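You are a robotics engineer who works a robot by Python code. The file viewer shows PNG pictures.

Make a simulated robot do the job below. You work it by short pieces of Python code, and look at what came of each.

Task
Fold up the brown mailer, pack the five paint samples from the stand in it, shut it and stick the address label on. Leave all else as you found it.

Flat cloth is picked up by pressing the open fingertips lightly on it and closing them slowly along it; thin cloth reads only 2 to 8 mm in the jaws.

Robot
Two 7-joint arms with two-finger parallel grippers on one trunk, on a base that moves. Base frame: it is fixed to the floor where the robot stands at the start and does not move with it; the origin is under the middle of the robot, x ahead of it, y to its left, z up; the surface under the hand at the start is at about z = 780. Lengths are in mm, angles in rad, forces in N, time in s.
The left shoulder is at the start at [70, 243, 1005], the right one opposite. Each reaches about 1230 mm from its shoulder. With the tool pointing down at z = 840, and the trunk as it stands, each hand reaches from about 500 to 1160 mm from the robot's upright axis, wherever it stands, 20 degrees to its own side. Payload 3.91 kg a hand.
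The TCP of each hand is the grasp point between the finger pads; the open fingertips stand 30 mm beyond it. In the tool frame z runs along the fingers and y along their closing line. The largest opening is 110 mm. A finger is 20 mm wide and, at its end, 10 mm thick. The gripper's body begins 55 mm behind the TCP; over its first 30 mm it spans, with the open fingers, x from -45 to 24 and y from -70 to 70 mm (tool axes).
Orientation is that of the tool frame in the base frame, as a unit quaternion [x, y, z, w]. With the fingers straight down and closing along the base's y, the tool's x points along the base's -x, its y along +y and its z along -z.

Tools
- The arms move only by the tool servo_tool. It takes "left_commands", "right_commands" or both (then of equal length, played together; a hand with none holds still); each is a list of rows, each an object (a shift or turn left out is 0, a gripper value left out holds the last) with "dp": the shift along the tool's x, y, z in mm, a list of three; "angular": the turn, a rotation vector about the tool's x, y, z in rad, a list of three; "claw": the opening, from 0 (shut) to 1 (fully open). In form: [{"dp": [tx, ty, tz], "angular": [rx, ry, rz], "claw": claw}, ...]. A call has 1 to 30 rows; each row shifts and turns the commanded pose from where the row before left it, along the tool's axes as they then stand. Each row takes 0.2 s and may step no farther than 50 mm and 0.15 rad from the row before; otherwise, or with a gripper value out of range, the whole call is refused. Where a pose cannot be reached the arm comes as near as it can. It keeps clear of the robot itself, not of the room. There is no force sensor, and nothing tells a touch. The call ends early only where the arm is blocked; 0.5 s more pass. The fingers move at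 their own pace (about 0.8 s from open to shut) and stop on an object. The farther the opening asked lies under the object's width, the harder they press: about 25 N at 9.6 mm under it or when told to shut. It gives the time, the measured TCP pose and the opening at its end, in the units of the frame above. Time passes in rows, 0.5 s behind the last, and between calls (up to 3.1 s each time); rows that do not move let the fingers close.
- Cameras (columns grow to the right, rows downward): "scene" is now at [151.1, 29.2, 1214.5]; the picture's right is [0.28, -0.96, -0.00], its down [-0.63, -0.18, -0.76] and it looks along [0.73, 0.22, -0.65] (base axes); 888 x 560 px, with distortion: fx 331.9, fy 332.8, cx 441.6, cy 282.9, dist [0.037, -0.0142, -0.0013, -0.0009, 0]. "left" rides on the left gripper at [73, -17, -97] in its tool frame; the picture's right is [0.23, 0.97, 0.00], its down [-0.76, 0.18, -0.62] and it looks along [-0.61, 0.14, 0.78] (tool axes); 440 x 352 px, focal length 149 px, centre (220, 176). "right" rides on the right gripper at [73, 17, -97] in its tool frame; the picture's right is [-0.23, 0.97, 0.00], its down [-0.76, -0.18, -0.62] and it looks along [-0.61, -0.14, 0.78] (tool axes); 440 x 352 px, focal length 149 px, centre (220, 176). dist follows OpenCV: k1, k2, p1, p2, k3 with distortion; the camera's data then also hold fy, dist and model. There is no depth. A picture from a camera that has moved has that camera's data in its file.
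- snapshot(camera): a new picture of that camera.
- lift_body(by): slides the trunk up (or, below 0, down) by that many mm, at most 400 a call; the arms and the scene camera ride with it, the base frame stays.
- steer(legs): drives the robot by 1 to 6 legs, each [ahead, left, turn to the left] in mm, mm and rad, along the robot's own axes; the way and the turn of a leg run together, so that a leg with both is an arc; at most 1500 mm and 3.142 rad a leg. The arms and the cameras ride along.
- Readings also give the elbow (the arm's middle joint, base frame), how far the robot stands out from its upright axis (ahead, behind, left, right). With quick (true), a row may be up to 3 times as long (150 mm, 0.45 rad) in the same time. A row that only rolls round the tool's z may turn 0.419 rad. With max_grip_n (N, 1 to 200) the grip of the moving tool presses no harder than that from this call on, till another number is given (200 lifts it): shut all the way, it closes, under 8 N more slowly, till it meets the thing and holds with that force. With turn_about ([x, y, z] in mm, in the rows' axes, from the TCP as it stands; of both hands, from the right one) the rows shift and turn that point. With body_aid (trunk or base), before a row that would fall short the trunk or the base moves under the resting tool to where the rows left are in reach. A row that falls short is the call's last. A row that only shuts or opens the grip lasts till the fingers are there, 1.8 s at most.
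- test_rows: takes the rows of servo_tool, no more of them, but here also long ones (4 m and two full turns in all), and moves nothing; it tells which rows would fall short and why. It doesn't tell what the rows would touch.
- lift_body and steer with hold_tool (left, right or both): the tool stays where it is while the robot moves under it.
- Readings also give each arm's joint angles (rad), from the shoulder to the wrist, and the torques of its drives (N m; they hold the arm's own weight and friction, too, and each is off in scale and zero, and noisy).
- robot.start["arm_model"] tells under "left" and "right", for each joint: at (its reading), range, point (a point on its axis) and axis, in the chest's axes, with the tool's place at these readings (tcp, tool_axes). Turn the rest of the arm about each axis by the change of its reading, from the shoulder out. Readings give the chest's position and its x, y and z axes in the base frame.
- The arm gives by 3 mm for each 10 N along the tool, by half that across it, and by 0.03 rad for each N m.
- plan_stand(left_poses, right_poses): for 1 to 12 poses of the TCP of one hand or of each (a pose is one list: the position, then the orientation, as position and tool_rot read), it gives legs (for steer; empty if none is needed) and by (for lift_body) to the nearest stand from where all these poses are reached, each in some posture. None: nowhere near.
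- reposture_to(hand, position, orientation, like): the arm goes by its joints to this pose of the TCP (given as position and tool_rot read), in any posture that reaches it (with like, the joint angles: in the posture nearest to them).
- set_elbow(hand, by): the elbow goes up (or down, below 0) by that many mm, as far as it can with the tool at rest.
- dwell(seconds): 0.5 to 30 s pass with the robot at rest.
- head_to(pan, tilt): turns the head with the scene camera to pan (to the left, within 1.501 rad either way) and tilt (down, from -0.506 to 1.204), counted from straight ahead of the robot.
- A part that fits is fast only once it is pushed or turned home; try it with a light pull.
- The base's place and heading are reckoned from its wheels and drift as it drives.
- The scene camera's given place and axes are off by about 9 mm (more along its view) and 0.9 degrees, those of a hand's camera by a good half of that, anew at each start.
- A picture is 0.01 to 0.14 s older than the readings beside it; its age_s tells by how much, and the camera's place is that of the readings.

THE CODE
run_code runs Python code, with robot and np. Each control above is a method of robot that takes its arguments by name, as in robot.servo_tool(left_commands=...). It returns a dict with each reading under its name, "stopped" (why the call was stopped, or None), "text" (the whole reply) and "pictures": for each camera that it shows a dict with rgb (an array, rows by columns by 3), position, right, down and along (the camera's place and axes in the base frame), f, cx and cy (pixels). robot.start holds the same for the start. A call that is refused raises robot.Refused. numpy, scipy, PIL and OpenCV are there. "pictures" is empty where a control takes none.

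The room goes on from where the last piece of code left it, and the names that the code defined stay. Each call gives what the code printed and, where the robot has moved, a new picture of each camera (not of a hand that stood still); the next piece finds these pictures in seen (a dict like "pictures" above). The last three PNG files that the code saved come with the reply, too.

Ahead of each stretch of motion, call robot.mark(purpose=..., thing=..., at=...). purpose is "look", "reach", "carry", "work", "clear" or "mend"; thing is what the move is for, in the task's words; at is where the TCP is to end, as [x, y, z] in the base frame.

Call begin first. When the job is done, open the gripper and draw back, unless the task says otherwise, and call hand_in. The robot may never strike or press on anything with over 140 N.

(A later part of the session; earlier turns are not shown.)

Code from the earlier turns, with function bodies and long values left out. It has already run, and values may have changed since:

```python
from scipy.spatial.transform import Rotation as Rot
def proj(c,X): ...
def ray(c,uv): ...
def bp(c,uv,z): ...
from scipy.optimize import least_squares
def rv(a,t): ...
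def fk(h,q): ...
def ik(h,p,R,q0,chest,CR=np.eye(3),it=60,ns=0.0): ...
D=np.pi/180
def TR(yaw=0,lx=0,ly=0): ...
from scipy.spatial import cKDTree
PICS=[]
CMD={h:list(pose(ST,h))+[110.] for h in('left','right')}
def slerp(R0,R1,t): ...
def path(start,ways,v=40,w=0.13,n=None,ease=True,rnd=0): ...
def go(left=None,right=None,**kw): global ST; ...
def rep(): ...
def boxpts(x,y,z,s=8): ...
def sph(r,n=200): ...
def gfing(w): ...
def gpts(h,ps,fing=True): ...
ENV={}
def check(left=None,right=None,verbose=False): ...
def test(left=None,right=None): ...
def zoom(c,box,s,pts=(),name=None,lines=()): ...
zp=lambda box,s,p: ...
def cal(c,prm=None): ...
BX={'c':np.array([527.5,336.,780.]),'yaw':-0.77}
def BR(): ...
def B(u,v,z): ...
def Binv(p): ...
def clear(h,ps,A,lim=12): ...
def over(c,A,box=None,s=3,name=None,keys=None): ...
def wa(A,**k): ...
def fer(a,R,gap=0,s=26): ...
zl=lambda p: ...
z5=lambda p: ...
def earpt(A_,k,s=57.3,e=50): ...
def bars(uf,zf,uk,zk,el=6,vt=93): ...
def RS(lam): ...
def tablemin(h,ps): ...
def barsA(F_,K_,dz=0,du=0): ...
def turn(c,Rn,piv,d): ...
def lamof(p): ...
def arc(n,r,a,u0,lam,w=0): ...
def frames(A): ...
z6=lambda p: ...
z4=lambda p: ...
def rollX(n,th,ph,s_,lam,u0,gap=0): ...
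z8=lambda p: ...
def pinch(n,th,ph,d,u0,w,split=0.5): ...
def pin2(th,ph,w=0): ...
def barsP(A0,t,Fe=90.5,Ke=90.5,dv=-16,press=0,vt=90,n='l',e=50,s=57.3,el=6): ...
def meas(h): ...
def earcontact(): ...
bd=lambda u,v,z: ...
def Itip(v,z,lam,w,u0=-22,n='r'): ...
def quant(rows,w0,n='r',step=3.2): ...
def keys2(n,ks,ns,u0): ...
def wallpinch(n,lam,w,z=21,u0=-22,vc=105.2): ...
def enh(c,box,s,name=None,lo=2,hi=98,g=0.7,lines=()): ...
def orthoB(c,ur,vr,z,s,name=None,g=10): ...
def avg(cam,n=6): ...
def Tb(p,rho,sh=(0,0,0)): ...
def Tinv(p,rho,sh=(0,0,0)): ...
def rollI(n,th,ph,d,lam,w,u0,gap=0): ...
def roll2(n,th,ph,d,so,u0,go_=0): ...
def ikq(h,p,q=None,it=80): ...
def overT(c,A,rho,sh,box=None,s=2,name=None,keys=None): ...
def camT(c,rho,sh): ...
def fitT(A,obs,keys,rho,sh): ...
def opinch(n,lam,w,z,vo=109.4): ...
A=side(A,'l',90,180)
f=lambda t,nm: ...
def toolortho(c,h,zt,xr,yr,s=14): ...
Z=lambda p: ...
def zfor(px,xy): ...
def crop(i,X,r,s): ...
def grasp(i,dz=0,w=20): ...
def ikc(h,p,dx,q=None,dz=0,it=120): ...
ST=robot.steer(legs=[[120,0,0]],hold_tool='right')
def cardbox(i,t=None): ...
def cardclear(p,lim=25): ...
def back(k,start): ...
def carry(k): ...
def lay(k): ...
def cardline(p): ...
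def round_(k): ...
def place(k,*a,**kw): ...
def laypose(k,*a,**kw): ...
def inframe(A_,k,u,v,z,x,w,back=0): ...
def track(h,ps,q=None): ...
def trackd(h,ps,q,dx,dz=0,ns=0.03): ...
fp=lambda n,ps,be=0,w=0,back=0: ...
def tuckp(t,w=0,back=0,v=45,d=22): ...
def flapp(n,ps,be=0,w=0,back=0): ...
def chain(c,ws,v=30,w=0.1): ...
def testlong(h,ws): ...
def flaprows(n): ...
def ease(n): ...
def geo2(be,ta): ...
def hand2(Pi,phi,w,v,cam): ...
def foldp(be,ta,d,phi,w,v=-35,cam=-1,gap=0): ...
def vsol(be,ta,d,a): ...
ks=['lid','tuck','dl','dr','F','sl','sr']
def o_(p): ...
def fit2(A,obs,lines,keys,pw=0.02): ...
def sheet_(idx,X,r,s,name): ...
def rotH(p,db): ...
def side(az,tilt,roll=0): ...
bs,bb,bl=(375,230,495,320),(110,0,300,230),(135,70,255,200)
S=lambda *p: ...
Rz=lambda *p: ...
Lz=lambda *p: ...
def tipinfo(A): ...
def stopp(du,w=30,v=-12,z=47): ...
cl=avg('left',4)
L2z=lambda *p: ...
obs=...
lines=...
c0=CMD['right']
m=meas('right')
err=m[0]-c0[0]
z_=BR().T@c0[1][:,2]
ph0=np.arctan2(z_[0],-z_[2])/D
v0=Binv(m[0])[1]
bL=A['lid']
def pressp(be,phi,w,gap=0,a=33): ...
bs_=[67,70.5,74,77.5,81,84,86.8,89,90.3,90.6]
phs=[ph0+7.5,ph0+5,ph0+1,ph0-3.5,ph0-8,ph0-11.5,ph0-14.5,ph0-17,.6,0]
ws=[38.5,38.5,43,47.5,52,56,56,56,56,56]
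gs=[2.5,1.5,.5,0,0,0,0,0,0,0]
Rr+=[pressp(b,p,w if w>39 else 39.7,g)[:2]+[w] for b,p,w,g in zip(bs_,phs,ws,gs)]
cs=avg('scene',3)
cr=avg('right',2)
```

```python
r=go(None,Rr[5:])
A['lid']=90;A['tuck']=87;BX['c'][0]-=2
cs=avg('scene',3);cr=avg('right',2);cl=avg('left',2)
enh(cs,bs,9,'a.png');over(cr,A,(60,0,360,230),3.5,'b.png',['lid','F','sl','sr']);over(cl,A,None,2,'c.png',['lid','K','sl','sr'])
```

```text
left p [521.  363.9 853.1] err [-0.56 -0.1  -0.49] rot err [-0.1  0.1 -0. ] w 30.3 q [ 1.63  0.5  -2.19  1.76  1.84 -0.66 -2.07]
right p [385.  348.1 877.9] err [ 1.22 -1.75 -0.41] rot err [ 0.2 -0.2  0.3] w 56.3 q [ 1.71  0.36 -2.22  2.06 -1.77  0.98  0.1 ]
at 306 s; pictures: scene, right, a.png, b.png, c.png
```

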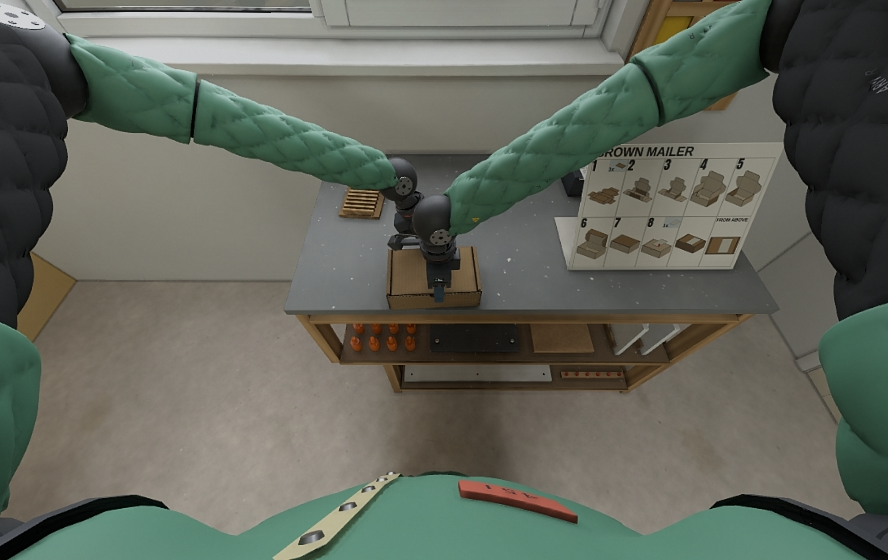

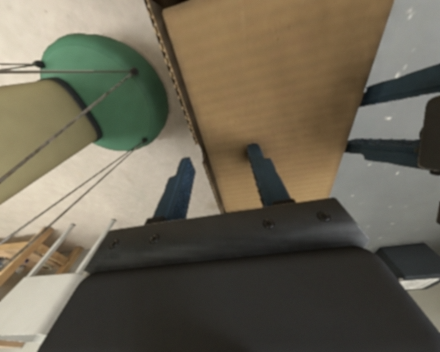

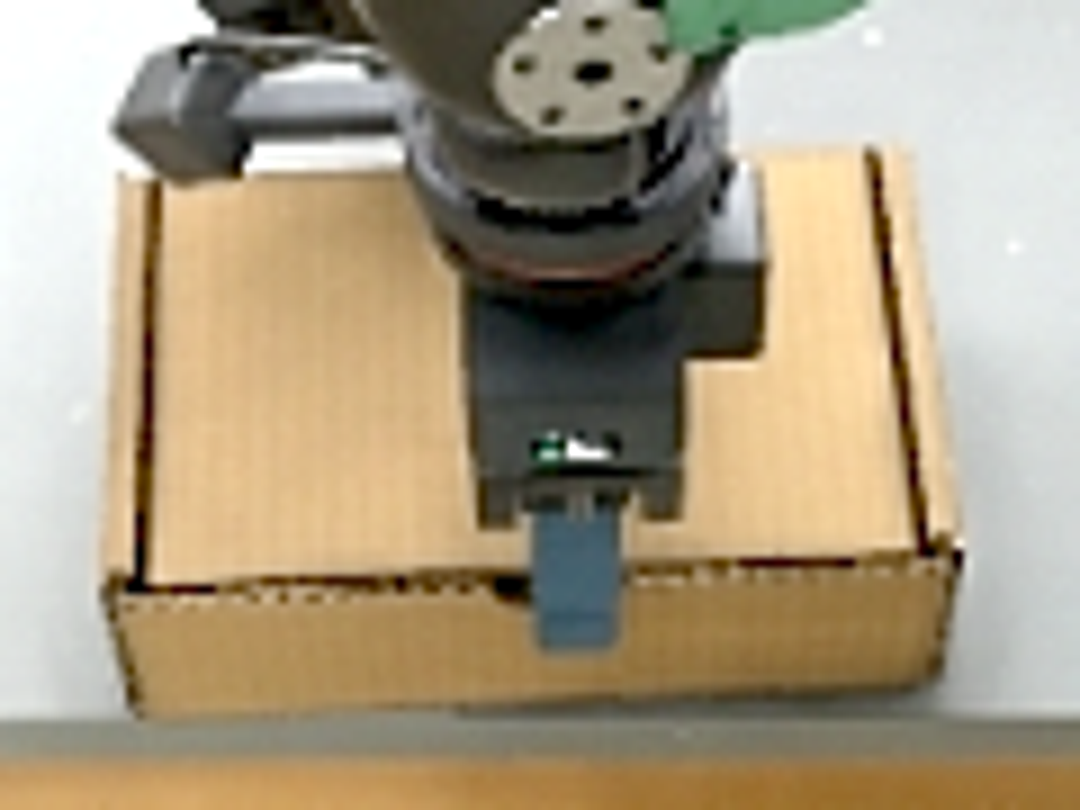

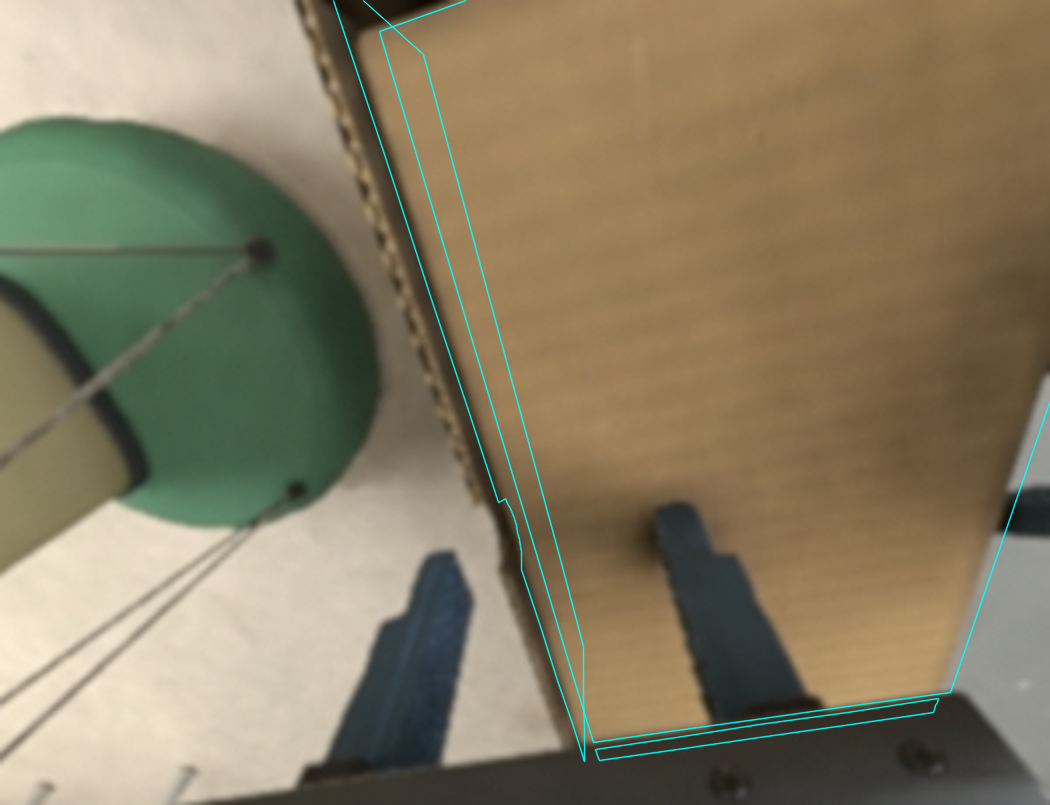

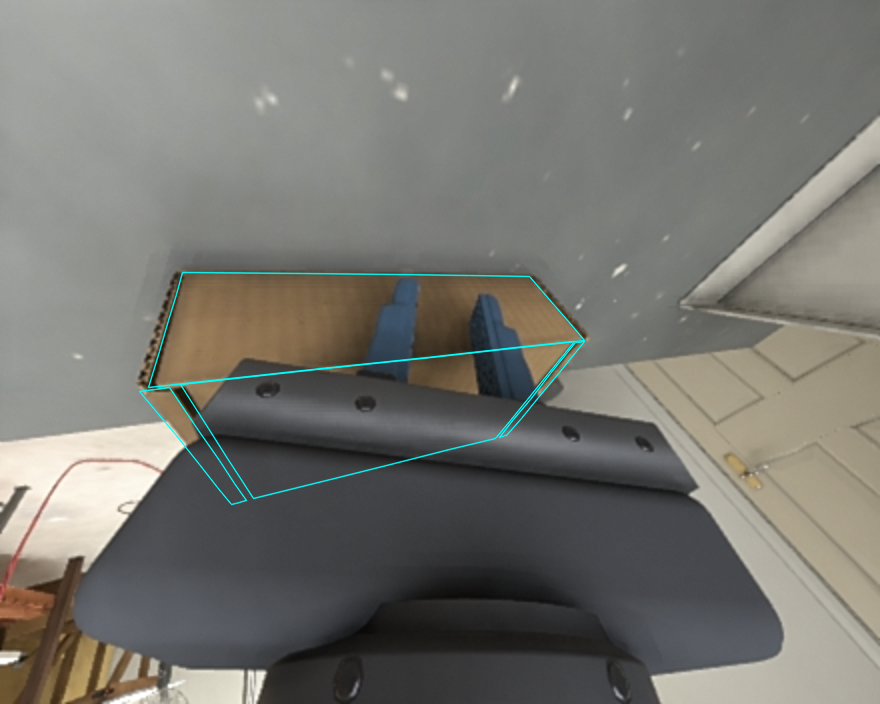

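```python
P=lambda i,box,x,y:(cal(PICS[i]),zp(box,6,(x%540,y%540)))
b1,b43,b5,b3,b193,b211,b195=(200,88,290,178),(52,0,142,90),(123,98,213,188),(552,149,642,239),(327,211,417,301),(316,194,406,284),(208,130,298,220)
O={'FL':[P(1,b1,366,91),P(43,b43,410,677),P(5,b5,272,187)],
'FR':[P(1,b1,142,158),P(43,b43,435,655),P(5,b5,178,214)],
'BL':[P(1,b1,402,384),P(43,b43,88,595),P(5,b5,347,330),P(3,b3,724,711),P(193,b193,502,219),P(211,b211,1000,799)],
'BR':[P(1,b1,214,432),P(43,b43,135,577),P(5,b5,254,354),P(193,b193,478,397),P(211,b211,935,877)],
'dFLbot':[P(43,b43,358,876),P(3,b3,676,945),P(5,b5,338,190),P(195,b195,815,201)],
'dBLbot':[P(43,b43,80,823),P(3,b3,617,800),P(193,b193,372,36),P(211,b211,932,640),P(195,b195,932,223),P(5,b5,394,302)],
'dFLtop':[P(43,b43,305,662),P(3,b3,722,834),P(1,b1,432,172)],
'dBLtop':[P(3,b3,667,681),P(211,b211,1066,763),P(1,b1,460,415),P(195,b195,922,302)]}
def tri2(os_):
    f=lambda X:np.concatenate([proj(c,X)-p for c,p in os_]);s=least_squares(f,[790,-100,830],loss='soft_l1');return s.x,f(s.x)
for k,o in O.items():
    X,r_=tri2(o);print(k,X.round(1),r_.round(1))
for i in (1,43,5,3,193,211): print(i,{k:v for k,v in PICS[i]['st'].items() if 'base' in k})
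cl0=cl;enh(cl,(320,40,440,200),6,'a.png')
sheet_([199,202 if PICS[202]['name']=='right' else 203,195,192],[620,0,880],90,3,'b.png')
```

```text
FL [730.8 -74.9 855.9] [ 0.1 -0.6 -0.5  0.2 -0.6  0.9]
FR [ 735.5 -151.3  855.4] [ 0.2 -0.2  0.   0.2 -0.5  1.3]
BL [846.  -66.5 855. ] [ 0.3 -0.5 -1.7  0.7 -0.6 -0.4 -0.5 -0.   0.2  1.1 -0.7  0.3]
BR [ 852.4 -145.5  855.2] [ 0.2  0.   1.3  0.5  0.2  0.1  0.9  0.3 -0.  -0.3]
dFLbot [764.2 -51.9 781.9] [ 0.   0.4  0.1 -0.   0.2  0.  -0.1  1. ]
dBLbot [868.1 -42.6 782.9] [-0.2  0.4 -0.3 -0.1 -0.   0.4 -0.3  0.2 -0.1  0.9  0.4  0.1]
dFLtop [764.1 -52.5 854.4] [-0.1  0.8  1.5 -0.7  0.6 -0.1]
dBLtop [868.8 -44.7 852.8] [-0.6  0.5  0.2  0.1 -0.5 -0.1  0.   1.2]
1 {}
43 {}
5 {}
3 {}
193 {}
211 {}
at 306 s; pictures: a.png, b.png
```

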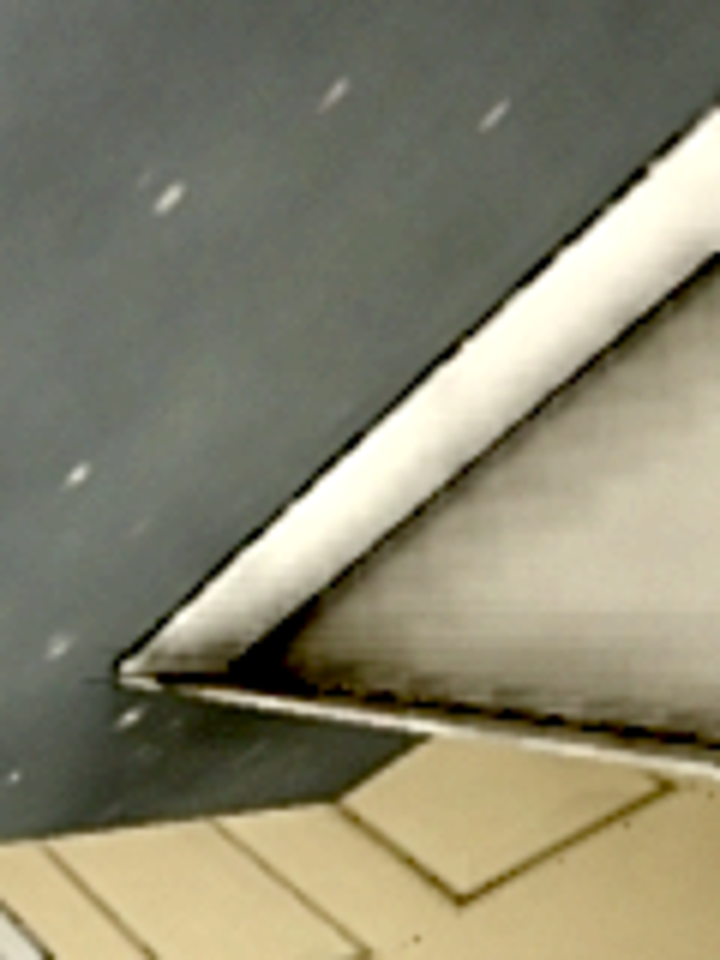

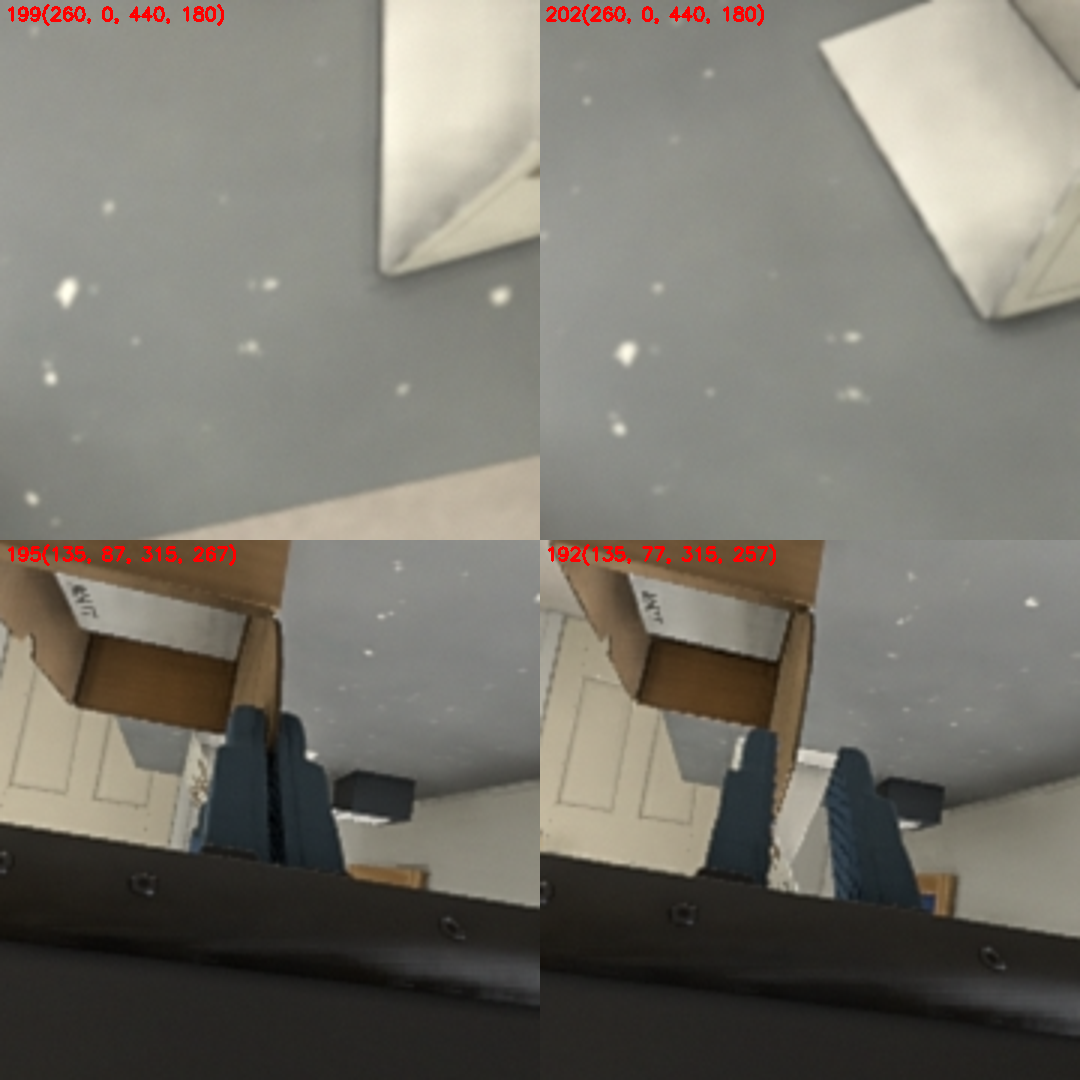

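```python
c202=cal(PICS[202]);c199=cal(PICS[199]);csn=cal(cs)
print('base rear left',tri2([(c202,zp((260,0),3,(820-540,45))),(csn,np.array([555,217.5]))]))
print('front left',tri2([(c202,zp((260,0),3,(990-540,319))),(c199,zp((260,0),3,(385,274))),(csn,np.array([568,269.5])),(cal(cl),zp((320,40),6,(115,672)))]))
print('top left',tri2([(cal(PICS[5]),zp(b5,6,(237,118))),(cal(PICS[3]),zp(b3,6,(843-540,657-540))),(cal(PICS[194]),np.array([591,144.5]))][:2]))
LAB={'FL':np.array([731.,-74.5,854.5]),'yaw':3.8,'L':116.,'W':78.}
def LR(): return rv([0,0,1],LAB['yaw']*D)
def LP(a,b,z=0): return LAB['FL']+LR()@np.array([a,-b,z],float)
disp=boxpts((29,140),(-98,20),(-74,0),4)@LR().T+LAB['FL']
ENV['disp']=cKDTree(disp)
ENV['box']=cKDTree(boxpts((-70,69),(-110,110),(0,71),5)@BR().T+BX['c'])
def labp(az,pitch,w,back=0,a=15,b=20,dz=0):
    Rp=LR()@rv([0,1,0],pitch*D);R=Rp@side(az,0);rear=LP(LAB['L'],b)
    tip=rear+Rp@[-(LAB['L']-a),0,0]+[0,0,dz]
    return [tip-R@[0,0,30+back],R,w]
for az in(-40,-50,-60,-70):
    p=labp(az,7,30);q,e,mg,pts=ikq('left',p,np.array([1.2,.8,-1.7,1.2,1.2,-.5,-1.6]),150)
    arm=np.vstack([sph(60,80)+pts[5]+(pts[3]-pts[5])*t for t in np.linspace(0,1,20)]);G=gpts('left',p)
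    print(az,q.round(2),round(e,1),round(mg,2),'elbow',pts[3].round(),'wrist',pts[5].round(),{k:(round(t.query(G)[0].min()),round(t.query(arm)[0].min())) for k,t in ENV.items()},'zmin',G[:,2].min().round(),arm[:,2].min().round())
print(ST['left_elbow'] if 'left_elbow' in ST else [k for k in ST])
```

```text
base rear left (array([684.99,   3.69, 774.45]), array([ 0.22,  0.32, -0.19, -0.81]))
front left (array([485.52,   7.51, 779.67]), array([-0.24,  0.91,  0.15, -0.68, -0.06,  0.39,  0.83,  0.75]))
top left (array([ 638.03,    6.54, 1042.38]), array([-0.71,  0.12, -0.44, -0.01]))
-40 [ 0.8  -0.23 -1.11  0.88 -0.91 -0.32  0.06] 0.0 0.17 elbow [269. 429. 959.] wrist [572.  37. 887.] {'sheet': (3, 6), 'stand': (422, 312), 'disp': (9, 151), 'wall': (208, 326), 'box': (171, 14)} zmin 803.0 828.0
-50 [ 0.74 -0.24 -0.92  0.86 -0.39 -0.04 -0.63] 0.0 0.16 elbow [253. 424. 944.] wrist [597.  65. 884.] {'sheet': (13, 13), 'stand': (389, 302), 'disp': (8, 143), 'wall': (207, 307), 'box': (152, 5)} zmin 802.0 825.0
-60 [ 0.91 -0.17 -1.24  0.79  0.27  0.14 -0.93] 0.0 0.24 elbow [308. 459. 994.] wrist [626.  89. 880.] {'sheet': (19, 50), 'stand': (361, 255), 'disp': (6, 137), 'wall': (199, 279), 'box': (144, 18)} zmin 800.0 821.0
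-70 [ 1.1  -0.17 -1.67  0.67  0.63  0.4  -0.86] 0.0 0.23 elbow [ 352.  455. 1066.] wrist [660. 108. 876.] {'sheet': (19, 76), 'stand': (341, 238), 'disp': (6, 130), 'wall': (174, 246), 'box': (150, 45)} zmin 798.0 817.0
[368.9, 819.8, 1315.3]
at 306 s; pictures: none, as the robot has not moved
```

```python
ch=np.array(ST['chest position']);CR=np.array(ST['chest axes']).T
sp_=ENV['sheet'].data;ENV2=dict(ENV);ENV2['sheet']=cKDTree(sp_[sp_[:,2]>792])
def armpts(pts): return np.vstack([sph(50+14*t,80)+pts[5]+(pts[3]-pts[5])*t for t in np.linspace(.1,1,20)])
def layp(az,pitch,w,a=15,b=20,dz=0,uc=1.3,vc=-18):
    Rp=BR()@rv([0,1,0],pitch*D);R=Rp@side(az,0);rear=B(uc+LAB['L']/2,vc+LAB['W']/2-b,70.4)
    tip=rear+Rp@[-(LAB['L']-a),0,0]+[0,0,dz]
    return [tip-R@[0,0,30],R,w]
c0=CMD['left']
for dx,dy in((0,0),(60,0),(0,-120),(50,-150),(50,-250)):
  for az in(-52,-60):
    p=labp(az,7,30);pre=labp(az,7,30,back=90,dz=25)
    ps=path(c0,[[c0[0]+[25,-20,70],slerp(c0[1],p[1],.2),30],pre,p],v=25)
    q=np.array(ST['left_joint angles']);mn=9;me=0;q6=[]
    for x in ps:
        q,e,mg,pts=ik('left',x[0],x[1],q,ch+[dx,dy,0],CR,it=25,ns=0.004);mn=min(mn,mg);me=max(me,e);q6.append(q[5])
    G=gpts('left',p);arm=armpts(pts)
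    print((dx,dy),az,q.round(2),round(me,1),round(mn,2),'el',pts[3].round(),{k:(round(t.query(G)[0].min()),round(t.query(arm)[0].min())) for k,t in ENV2.items() if k in('sheet','box')})
    pl=layp(az,8,0);ps=path(p,[[pre[0]+[0,0,30],pre[1],0],[pl[0]+[0,0,70],pl[1],0],pl],v=25);mn=9;me=0
    for x in ps:
        q,e,mg,pts=ik('left',x[0],x[1],q,ch+[dx,dy,0],CR,it=25,ns=0.004);mn=min(mn,mg);me=max(me,e)
    print('      lay',q.round(2),round(me,1),round(mn,2),'el',pts[3].round(),'box',ENV['box'].query(gpts('left',pl,False))[0].min().round(1),ENV['box'].query(gpts('left',pl))[0].min().round(1),tablemin('left',[pl]))
```

```text
(0, 0) -52 [ 0.77 -0.23 -0.97  0.85 -0.34 -0.01 -0.63] 0.0 0.18 el [262. 432. 950.] {'sheet': (21, 50), 'box': (149, 9)}
      lay [ 0.13  0.76 -0.87  2.14 -0.32 -0.17 -0.56] 0.0 0.2 el [-37. 934. 906.] box 6.9 1.1 23.2
(0, 0) -60 [ 1.28 -0.21 -2.14  0.8   1.85  0.5  -1.57] 0.0 0.19 el [ 381.  439. 1141.] {'sheet': (48, 71), 'box': (144, 77)}
      lay [ 1.17  0.85 -2.09  2.1   1.78  0.66 -2.24] 0.0 0.21 el [ 227.  968. 1144.] box 1.7 0.4 18.4
(60, 0) -52 [ 0.72 -0.14 -1.08  1.06 -0.58 -0.15 -0.33] 0.0 0.26 el [308. 473. 922.] {'sheet': (21, 55), 'box': (149, 1)}
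      lay [ 0.07  0.81 -0.92  2.22 -0.69 -0.22 -0.24] 0.0 0.18 el [ -4. 954. 920.] box 6.9 1.1 23.2
(60, 0) -60 [ 0.78 -0.11 -1.15  1.02 -0.02  0.   -0.79] 0.0 0.29 el [332. 490. 941.] {'sheet': (48, 79), 'box': (144, 2)}
      lay [ 0.09  0.83 -0.89  2.19 -0.13 -0.05 -0.76] 0.0 0.22 el [  4. 962. 929.] box 1.7 0.4 18.4
(0, -120) -52 [ 0.75  0.02 -1.04  1.12  0.07 -0.06 -0.91] 0.0 0.4 el [267. 440. 925.] {'sheet': (21, 51), 'box': (149, 1)}
      lay [-0.01  0.92 -0.67  2.13  0.04  0.03 -0.83] 0.0 0.27 el [-91. 880. 967.] box 6.9 1.1 23.2
(0, -120) -60 [ 1.14  0.09 -1.74  1.07  1.53  0.33 -1.71] 0.0 0.4 el [ 374.  475. 1076.] {'sheet': (48, 76), 'box': (144, 52)}
      lay [ 0.93  1.11 -1.79  2.09  1.3   0.47 -1.84] 0.0 0.32 el [  97.  932. 1142.] box 1.7 0.4 18.4
(50, -150) -52 [ 0.68  0.11 -1.05  1.31 -0.09 -0.14 -0.75] 0.0 0.37 el [288. 460. 899.] {'sheet': (21, 53), 'box': (149, 1)}
      lay [-0.21  0.96 -0.52  2.19 -0.17  0.08 -0.66] 0.0 0.2 el [-103.  863.  985.] box 6.9 1.1 23.2
(50, -150) -60 [ 1.33  0.12 -2.09  1.27  1.95  0.58 -1.85] 0.0 0.35 el [ 456.  467. 1161.] {'sheet': (48, 76), 'box': (144, 88)}
      lay [ 1.06  1.18 -2.02  2.15  1.29  0.58 -1.86] 0.0 0.25 el [ 134.  919. 1181.] box 1.7 0.4 18.4
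(50, -250) -52 [ 1.38  0.26 -2.15  1.43  2.15  0.69 -2.03] 0.0 0.3 el [ 453.  439. 1187.] {'sheet': (21, 51), 'box': (149, 97)}
      lay [ 1.06  1.33 -2.04  2.13  1.25  0.64 -1.8 ] 0.0 0.27 el [  67.  849. 1218.] box 6.9 1.1 23.2
(50, -250) -60 [ 0.61  0.23 -0.91  1.38  1.67 -0.22 -2.53] 0.0 0.39 el [259. 430. 887.] {'sheet': (48, 72), 'box': (144, 1)}
      lay [ 0.76  1.35 -1.67  2.08  0.84  0.57 -1.42] 0.0 0.32 el [  39.  851. 1196.] box 1.7 0.4 18.4
at 306 s; pictures: none, as the robot has not moved
```

```python
cR=CMD['right'];cL=CMD['left']
rw=[np.array([335,190,965.]),TR(BX['yaw']),40]
ra=[cR[0]+[-2,-3,32],cR[1],56]
Rall=quant(path(cR,[ra,[cR[0]+[-22,-70,68],slerp(cR[1],rw[1],.45),48],rw],rnd=12),56,'r')
la=[cL[0]+[14,0,10],cL[1],30]
pG=labp(-55,7,30,a=12,b=23)
lb=[cL[0]+[60,-45,95],slerp(cL[1],pG[1],.22),30]
L=path(cL,[la,lb],rnd=8)
print(len(L),len(Rall))
for i,p in enumerate(L): print(i,clear('left',p,A,15))
for i,p in enumerate(Rall[:5]): print(i,clear('right',p,A,15))
check(L,Rall);test(L,Rall)
```

```text
6 15
0 {'f:K': 10.2, 'f:lid': 12.2}
1 {}
2 {}
3 {}
4 {}
5 {}
0 {'f:lid': 13.3}
1 {}
2 {}
3 {}
4 {}
15 rows {'left ikerr': (-0.0, 14), 'left margin': (0.47, 0), 'left zmin': (821.49, 0), 'left body zmin': (881.28, 0), 'left sheet': (271.99, 14), 'left stand': (93.6, 0), 'left disp': (382.0, 14), 'left wall': (235.27, 5), 'left box': (7.79, 0), 'right ikerr': (-0.0, 14), 'right margin': (0.19, 14), 'right zmin': (861.9, 0), 'right body zmin': (946.9, 0), 'right sheet': (237.05, 14), 'right stand': (265.36, 0), 'right disp': (445.82, 14), 'right wall': (451.59, 2), 'right box': (10.71, 0), 'hands': (41.59, 0)}
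{'left': array([ 1.25,  0.61, -1.53,  1.73,  1.55, -0.89, -1.94]), 'right': array([ 1.49,  0.87, -1.85,  2.32, -1.85,  1.36, -1.7 ])}
every row is in reach
at 306 s; pictures: scene
```

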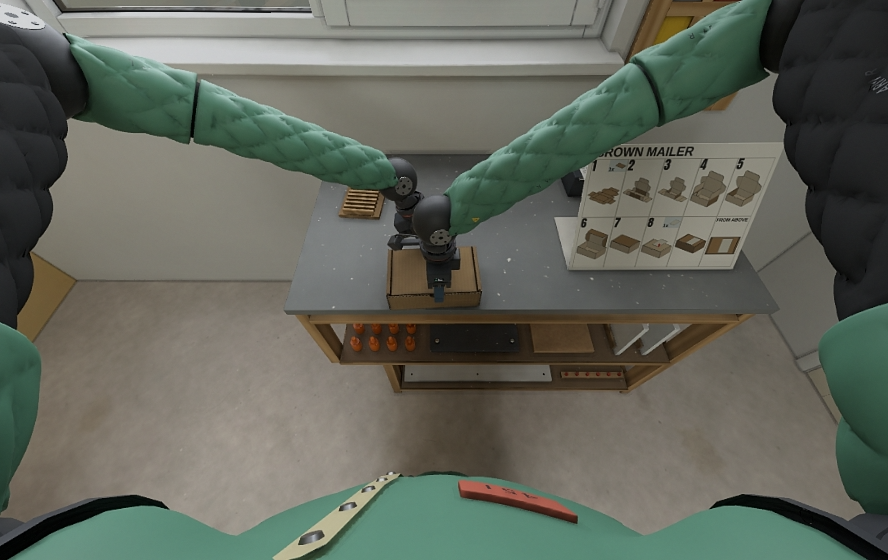

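```python
ST=robot.dwell(seconds=4)
robot.mark(purpose='clear',thing='brown mailer',at=[float(x) for x in Rall[-1][0]])
r=go(L,Rall)
cs=avg('scene',6);cr=avg('right',4);cl=avg('left',4)
enh(cs,bs,9,'a.png');zoom(cr,(0,0,440,352),2.5,name='b.png');zoom(cl,(0,0,440,352),2.5,name='c.png')
```

```text
left p [581.9 318.7 949. ] err [ 0.34 -0.3   0.41] rot err [0.  0.  0.2] w 30.3 q [ 1.67  0.54 -2.08  1.75  1.9  -0.52 -2.  ]
right p [336.6 190.9 966.2] err [1.62 0.47 1.2 ] rot err [ 0.2 -0.3 -0. ] w 41.2 q [ 1.81  0.77 -2.2   2.34 -1.79  1.12 -1.62]
at 314 s; pictures: scene, right, left, a.png, b.png, c.png
```

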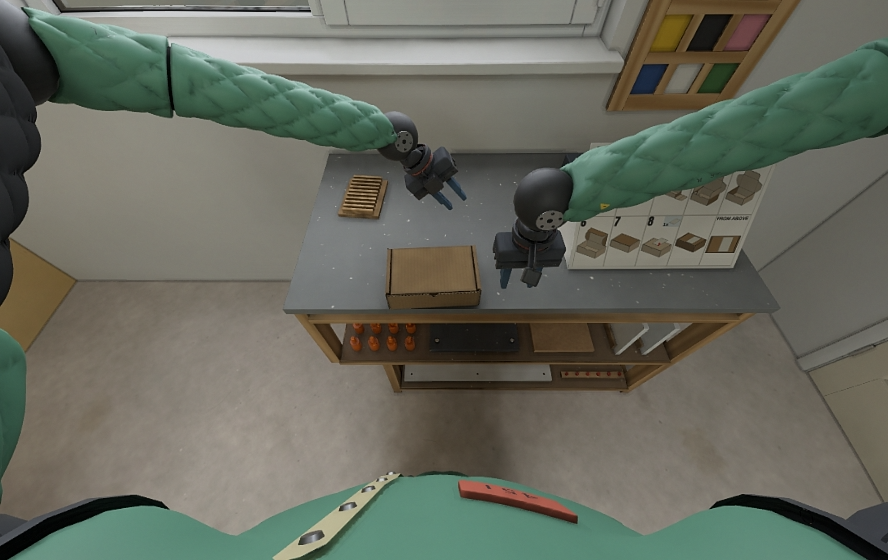

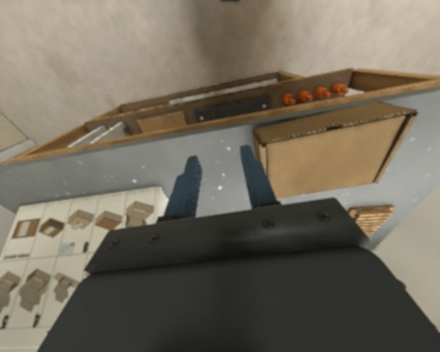

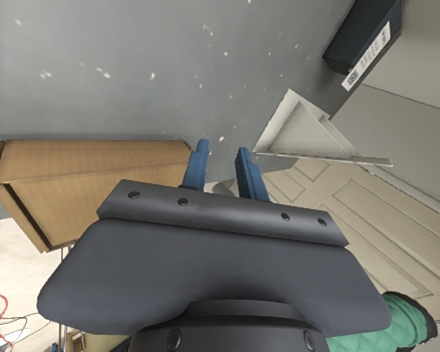

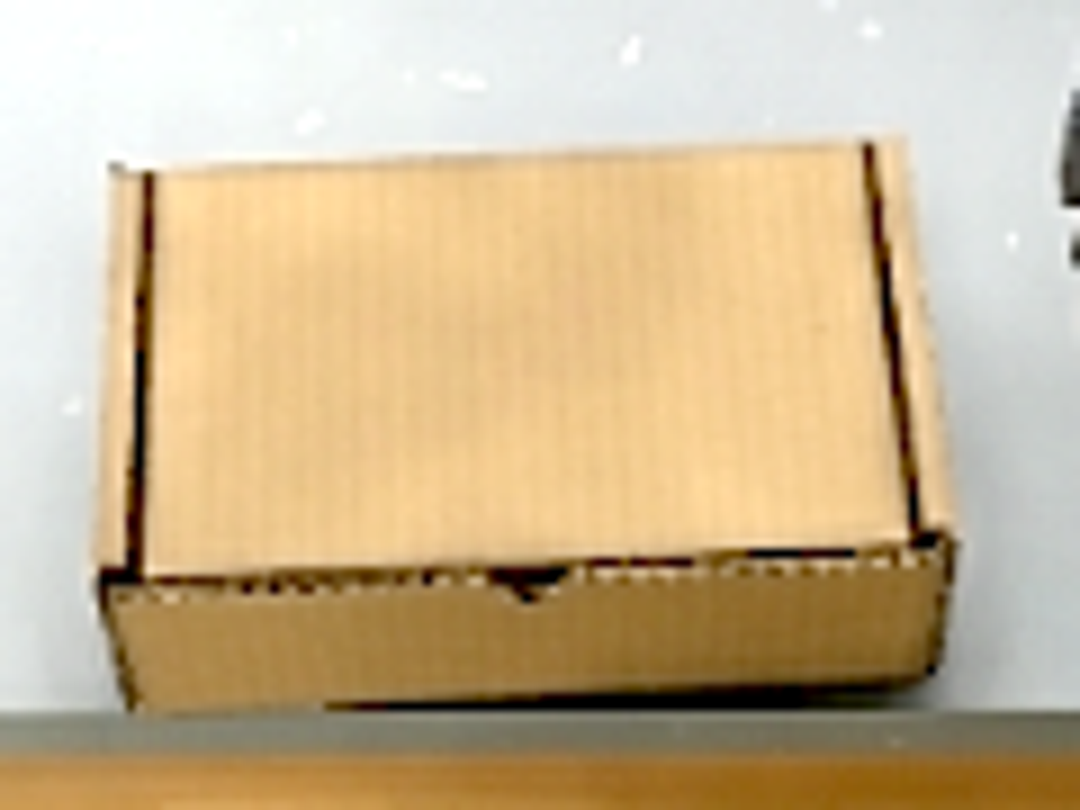

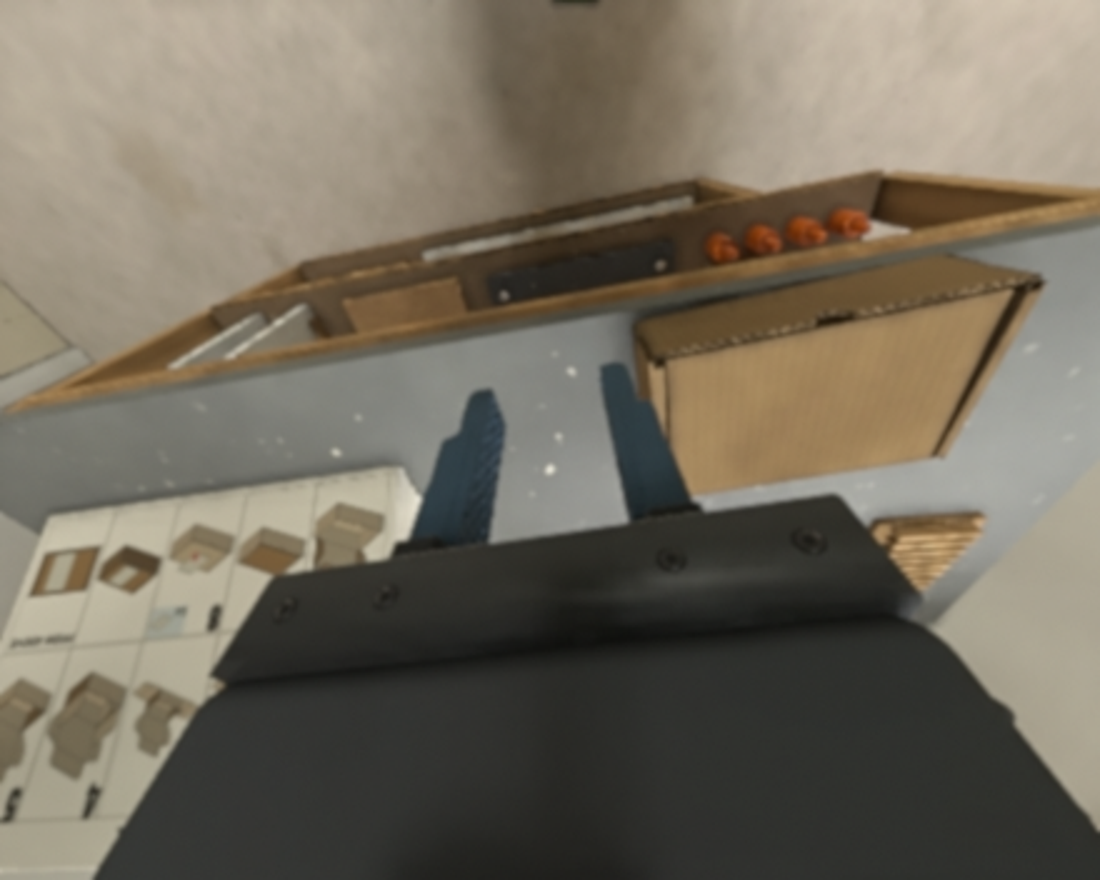

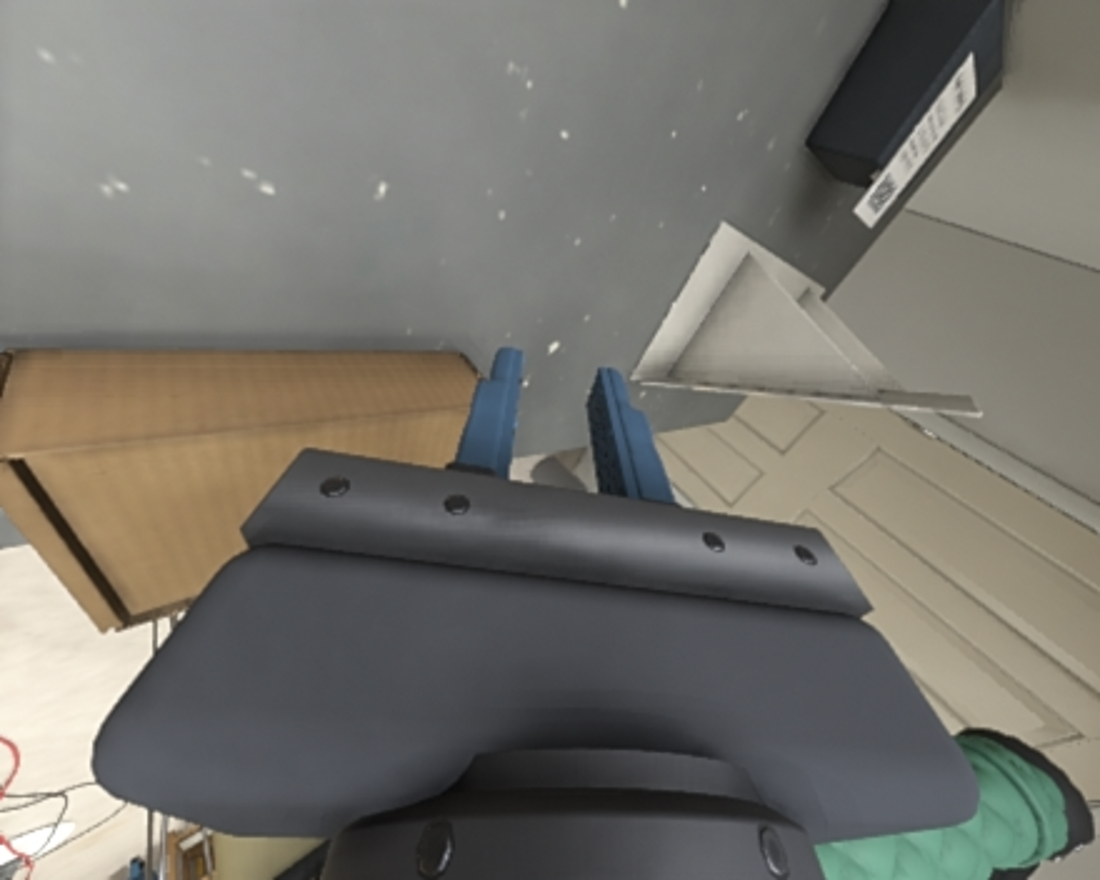

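```python
enh(cl,(245,80,405,180),6.5,'a.png');enh(cl,(310,0,410,100),10,'b.png')
iL=len(PICS)-1
X=np.array([640,-60,850.]);idx=[]
for i,c in enumerate(PICS):
    cc=cal(c);d=X-cc['position']
    if d@cc['along']<50 or cc['position'][0]<500: continue
    p=proj(cc,X)
    if 10<p[0]<430 and 5<p[1]<195 and c['name']!='scene': idx.append((i,c['name'],c['tag'],cc['position'].round()))
print(idx)
```

```text
[(1, 'right', 'start', array([ 644., -139., 1177.])), (5, 'right', 'stand', array([ 545.,  198., 1477.])), (34, 'left', 'under', array([583., 544., 926.])), (37, 'left', 'flat', array([581., 543., 930.])), (40, 'left', 'K119', array([566., 520., 969.])), (43, 'left', 'Kfree', array([575., 533., 948.])), (46, 'left', 'Kfree2', array([589., 539., 930.])), (52, 'left', 'Kfree3', array([578., 540., 942.])), (231, 'left', 'avg', array([ 649.,  411., 1021.]))]
at 314 s; pictures: a.png, b.png
```

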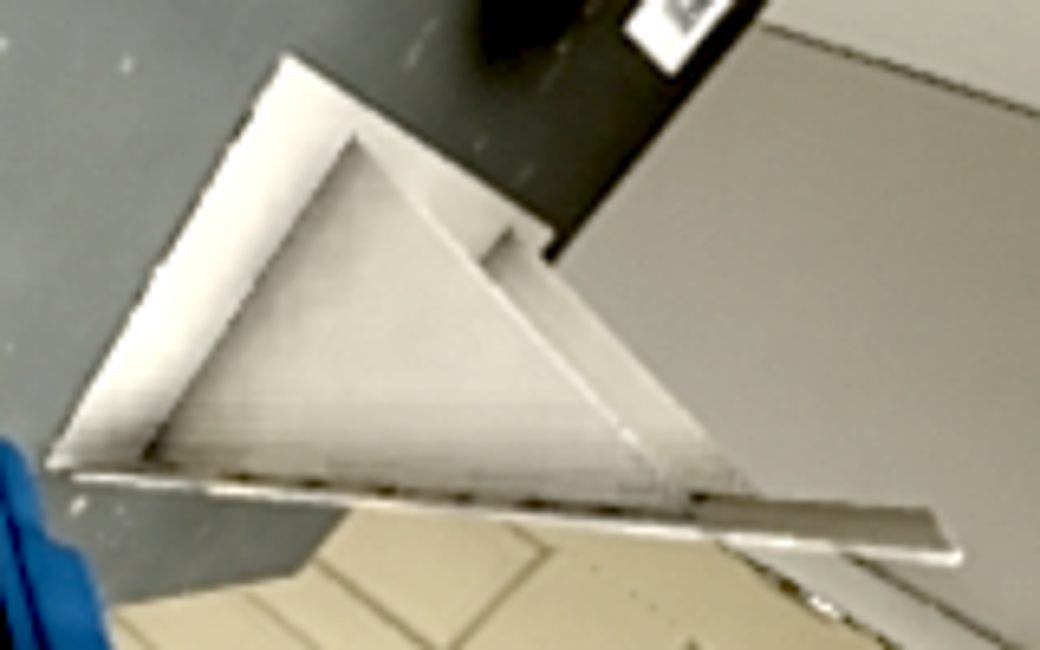

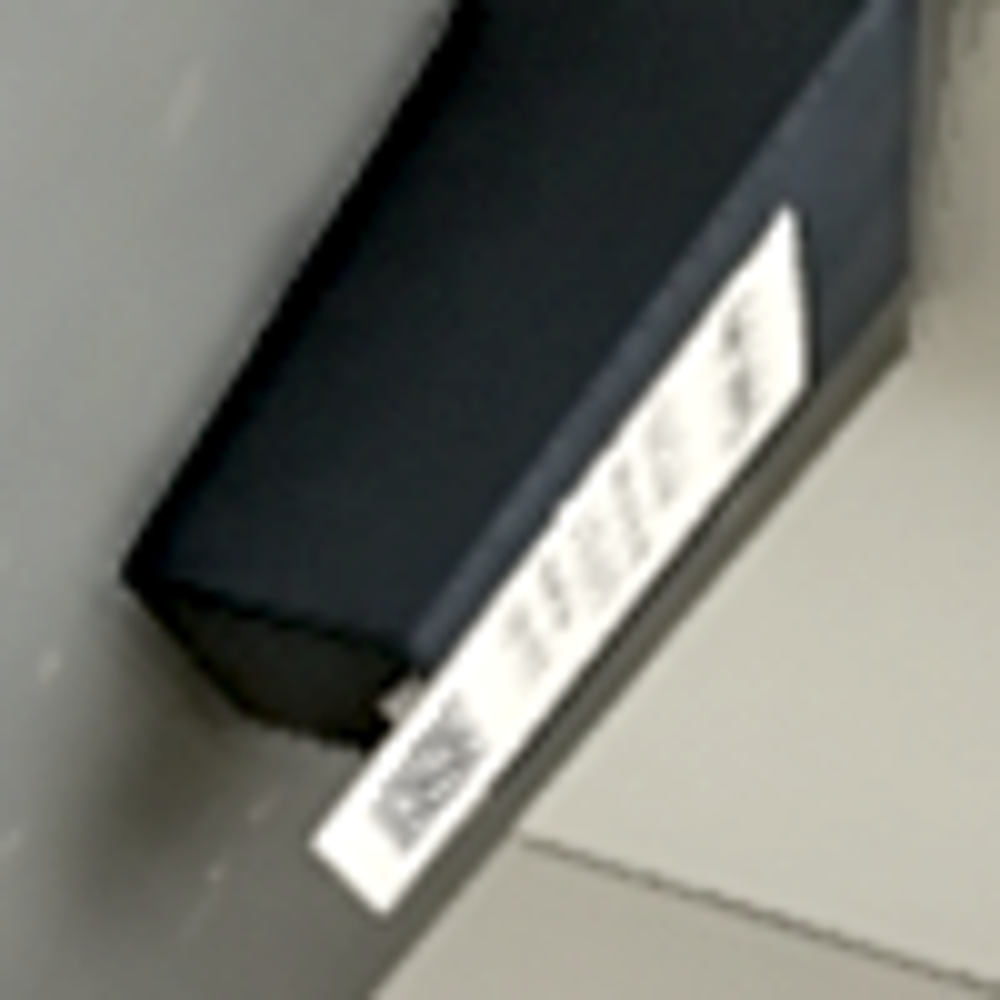

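```python
c=cal(cl);Za=lambda *p:zp((245,80),6.5,p);Zb=lambda *p:zp((310,0),10,p)
for n_,p in dict(baseRL=(287,55),baseFL=(46,468),baseRR=(553,233),ribRear=(354,135),ribFront=(145,458),rib2=(510,229)).items(): print(n_,bp(c,Za(*p),783.).round(1))
def onY(uv,y):
    d=ray(c,uv)[0];return c['position']+d*(y-c['position'][1])/d[1]
yr=bp(c,Za(354,135),783.)[1];print('apex',onY(Za(692,497),yr).round(1),'topL',onY(Za(962,556),7).round(1))
O['FL'].append((c,Zb(309,848)));O['FR'].append((c,Zb(386,917)));O['BL'].append((c,Zb(788,200)));O['BR'].append((c,Zb(810,385)));O['dFLbot'].append((c,Zb(120,575)));O['dFLtop'].append((c,Zb(410,645)))
for k in('FL','FR','BL','BR','dFLbot','dFLtop'):
    X,r_=tri2(O[k]);print(k,X.round(1),r_.round(1))
for n_,p in dict(FL=(309,848),FR=(386,917),BL=(788,200),BR=(810,385)).items(): print(n_,bp(c,Zb(*p),854.5).round(1))
print('dFLbot',bp(c,Zb(120,575),780.2).round(1))
```

```text
baseRL [678.2  18.8 783. ]
baseFL [490.9  16.5 783. ]
baseRR [ 678.5 -384.   783. ]
ribRear [667.8 -64.9 783. ]
ribFront [498.  -66.7 783. ]
rib2 [ 668.3 -310.7  783. ]
apex [611.9 -64.9 979.3] topL [ 637.7    7.  1041.6]
FL [732.1 -74.1 852.3] [ 0.1 -0.4 -0.7  2.  -0.   0.8  1.   1.1]
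FR [ 736.5 -151.4  853.3] [ 0.3 -0.  -0.2  1.1 -0.3  1.3  0.4  1. ]
BL [848.1 -66.7 853.1] [ 0.  -0.1 -2.4  1.5 -0.4 -0.2 -0.8  0.   0.4  0.4 -0.6 -0.4  0.6  2.1]
BR [ 853.4 -145.9  854.2] [ 0.1  0.1  1.1  1.   0.2  0.2  0.9 -0.1 -0.  -0.7  0.7  0.7]
dFLbot [766.2 -52.9 778.9] [-0.4  1.4 -0.1  0.2  0.3  0.2  0.3  0.5  0.7  1. ]
dFLtop [766.5 -51.6 849.8] [-0.7  3.1  0.4 -0.1  0.5  0.2  0.5  1.3]
FL [730.6 -57.9 854.5]
FR [ 736.2 -138.6  854.5]
BL [845.1 -52.9 854.5]
BR [ 851.2 -137.3  854.5]
dFLbot [765.5 -44.6 780.2]
at 314 s; pictures: none, as the robot has not moved
```

```python
rib=np.array([[498+(668-498)*s+(612-(498+(668-498)*s))*t,y,783+196*t] for s in np.linspace(0,1,40) for t in np.linspace(0,1,50) for y in(-63,-68)])
plate=np.array([[484+(640-484)*t+dx,y,782+260*t] for t in np.linspace(0,1,80) for y in np.arange(12,-200,-4) for dx in(0,4)])
ENV['rib']=cKDTree(rib);ENV['sheet']=cKDTree(plate);ENV['plate']=cKDTree(boxpts((484,682),(-200,14),(780,784),4))
def hpts(h,p):
    cy=-17 if h=='left' else 17
    a=np.vstack([boxpts((-24,24),(-70,70),(-112,-55),5),boxpts((-46,-24),(-23,23),(-115,-60),5),boxpts((-42,42),(-42,42),(-150,-112),6),sph(58,300)+[0,0,-190],boxpts((24,98),(cy-18,cy+18),(-128,-88),6),gfing(max(p[2],0))])
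    return a@p[1].T+p[0]
def envs(h,p,pts=None):
    G=hpts(h,p)
    if pts is not None: G=np.vstack([G,armpts(pts)])
    return {k:round(float(t.query(G)[0].min())) for k,t in ENV.items() if t.query(G)[0].min()<60}
LAB['FL']=np.array([731.5,-73.,854.])
GA,GB_=12,19
pG=labp(-55,7,30,a=GA,b=GB_)
pre=[pG[0]+[-8,95,22],pG[1],30]
ch=np.array(ST['chest position']);CR=np.array(ST['chest axes']).T
q0=np.array(ST['left_joint angles'])
for seed in ([1.4,-.05,-2.2,1.,1.85,.5,-1.6],[1.3,-.05,-2.0,1.,1.7,.45,-1.5],[1.55,-.05,-2.4,1.,2.,.6,-1.6]):
    qp,e,mg,pts=ik('left',pre[0],pre[1],np.array(seed),ch,CR,it=60)
    qg,e2,mg2,pts2=ik('left',pG[0],pG[1],qp,ch,CR,it=60)
    print(qp.round(2),round(e,1),round(mg,2),pts[3].round(),envs('left',pre,pts));print('   ',qg.round(2),round(e2,1),round(mg2,2),pts2[3].round(),envs('left',pG,pts2))
qp,e,mg,pts=ik('left',pre[0],pre[1],np.array([1.4,-.05,-2.2,1.,1.85,.5,-1.6]),ch,CR,it=60)
GR=gpts('right',CMD['right'])
for t in np.linspace(0,1,11):
    pp,RR,pts,_=fk('left',q0+(qp-q0)*t);p=[CR@pp+ch,CR@RR,30];pts=pts@CR.T+ch
    print(round(t,1),p[0].round(),p[1][:,2].round(2),envs('left',p,pts),round(cKDTree(GR).query(np.vstack([hpts('left',p),armpts(pts)]))[0].min()))
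```

```text
[ 1.39 -0.01 -2.17  1.15  2.17  0.61 -1.89] 0.0 0.39 [ 413.  541. 1190.] {'plate': 60}
    [ 1.3  -0.2  -2.15  0.86  2.12  0.54 -1.81] 0.0 0.2 [ 385.  441. 1148.] {'sheet': 28, 'disp': 9, 'rib': 14, 'plate': 19}
[ 1.28  0.04 -1.96  1.15  2.09  0.5  -2.03] 0.0 0.45 [ 401.  569. 1140.] {'box': 56, 'plate': 60}
    [ 1.22 -0.16 -1.95  0.86  1.99  0.45 -1.91] 0.0 0.24 [ 376.  461. 1110.] {'sheet': 28, 'disp': 9, 'rib': 14, 'plate': 19}
[ 1.49 -0.09 -2.37  1.15  2.27  0.72 -1.76] 0.0 0.2 [ 417.  502. 1236.] {'plate': 60}
    [ 1.38 -0.26 -2.35  0.86  2.24  0.62 -1.7 ] 0.0 0.14 [ 386.  414. 1182.] {'sheet': 28, 'disp': 9, 'rib': 14, 'plate': 19}
0.0 [576. 317. 956.] [ 0.06 -0.58 -0.81] {} 168
0.1 [598. 284. 943.] [ 0.11 -0.64 -0.76] {} 178
0.2 [618. 252. 931.] [ 0.16 -0.69 -0.7 ] {} 185
0.3 [637. 221. 920.] [ 0.22 -0.73 -0.64] {} 182
0.4 [655. 190. 911.] [ 0.28 -0.77 -0.57] {} 180
0.5 [671. 160. 903.] [ 0.34 -0.8  -0.5 ] {} 175
0.6 [685. 131. 897.] [ 0.4  -0.81 -0.42] {} 165
0.7 [697. 103. 893.] [ 0.46 -0.82 -0.34] {} 153
0.8 [707.  76. 890.] [ 0.52 -0.82 -0.25] {} 139
0.9 [714.  51. 890.] [ 0.57 -0.8  -0.16] {} 123
1.0 [719.  27. 891.] [ 0.62 -0.78 -0.07] {'plate': 59} 104
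at 314 s; pictures: none, as the robot has not moved
```

```python
robot.mark(purpose='reach',thing='address label',at=[float(x) for x in pre[0]])
try:
    r=robot.reposture_to(hand='left',position=[float(x) for x in pre[0]],orientation=[float(x) for x in Rot.from_matrix(pre[1]).as_quat()],like=[float(x) for x in qp])
    ST=r;print(r['stopped']);CMD['left']=[pre[0].copy(),pre[1],30];rep()
    print(ST['left_elbow'],ST['chest position'])
except robot.Refused as e: print('refused',e)
cs=avg('scene',3);cl=avg('left',5);cr=avg('right',2)
zoom(cs,(0,0,888,420),1.3,name='a.png');zoom(cl,(0,0,440,352),2.5,name='b.png');zoom(cr,(0,0,440,352),2,name='c.png')
```

```text
None
left p [719.5  27.8 891.6] err [0.66 0.52 0.83] rot err [ 0.3 -0.1 -0. ] w 30.3 q [ 1.38  0.01 -2.11  1.18  2.17  0.59 -1.96]
right p [336.8 190.5 966.1] err [1.82 0.07 1.1 ] rot err [ 0.2 -0.3 -0.3] w 41.2 q [ 1.81  0.76 -2.2   2.34 -1.79  1.12 -1.62]
[410.4, 559.4, 1186.4] [-176.0, 335.5, 1307.0]
at 317 s; pictures: scene, left, a.png, b.png, c.png
```

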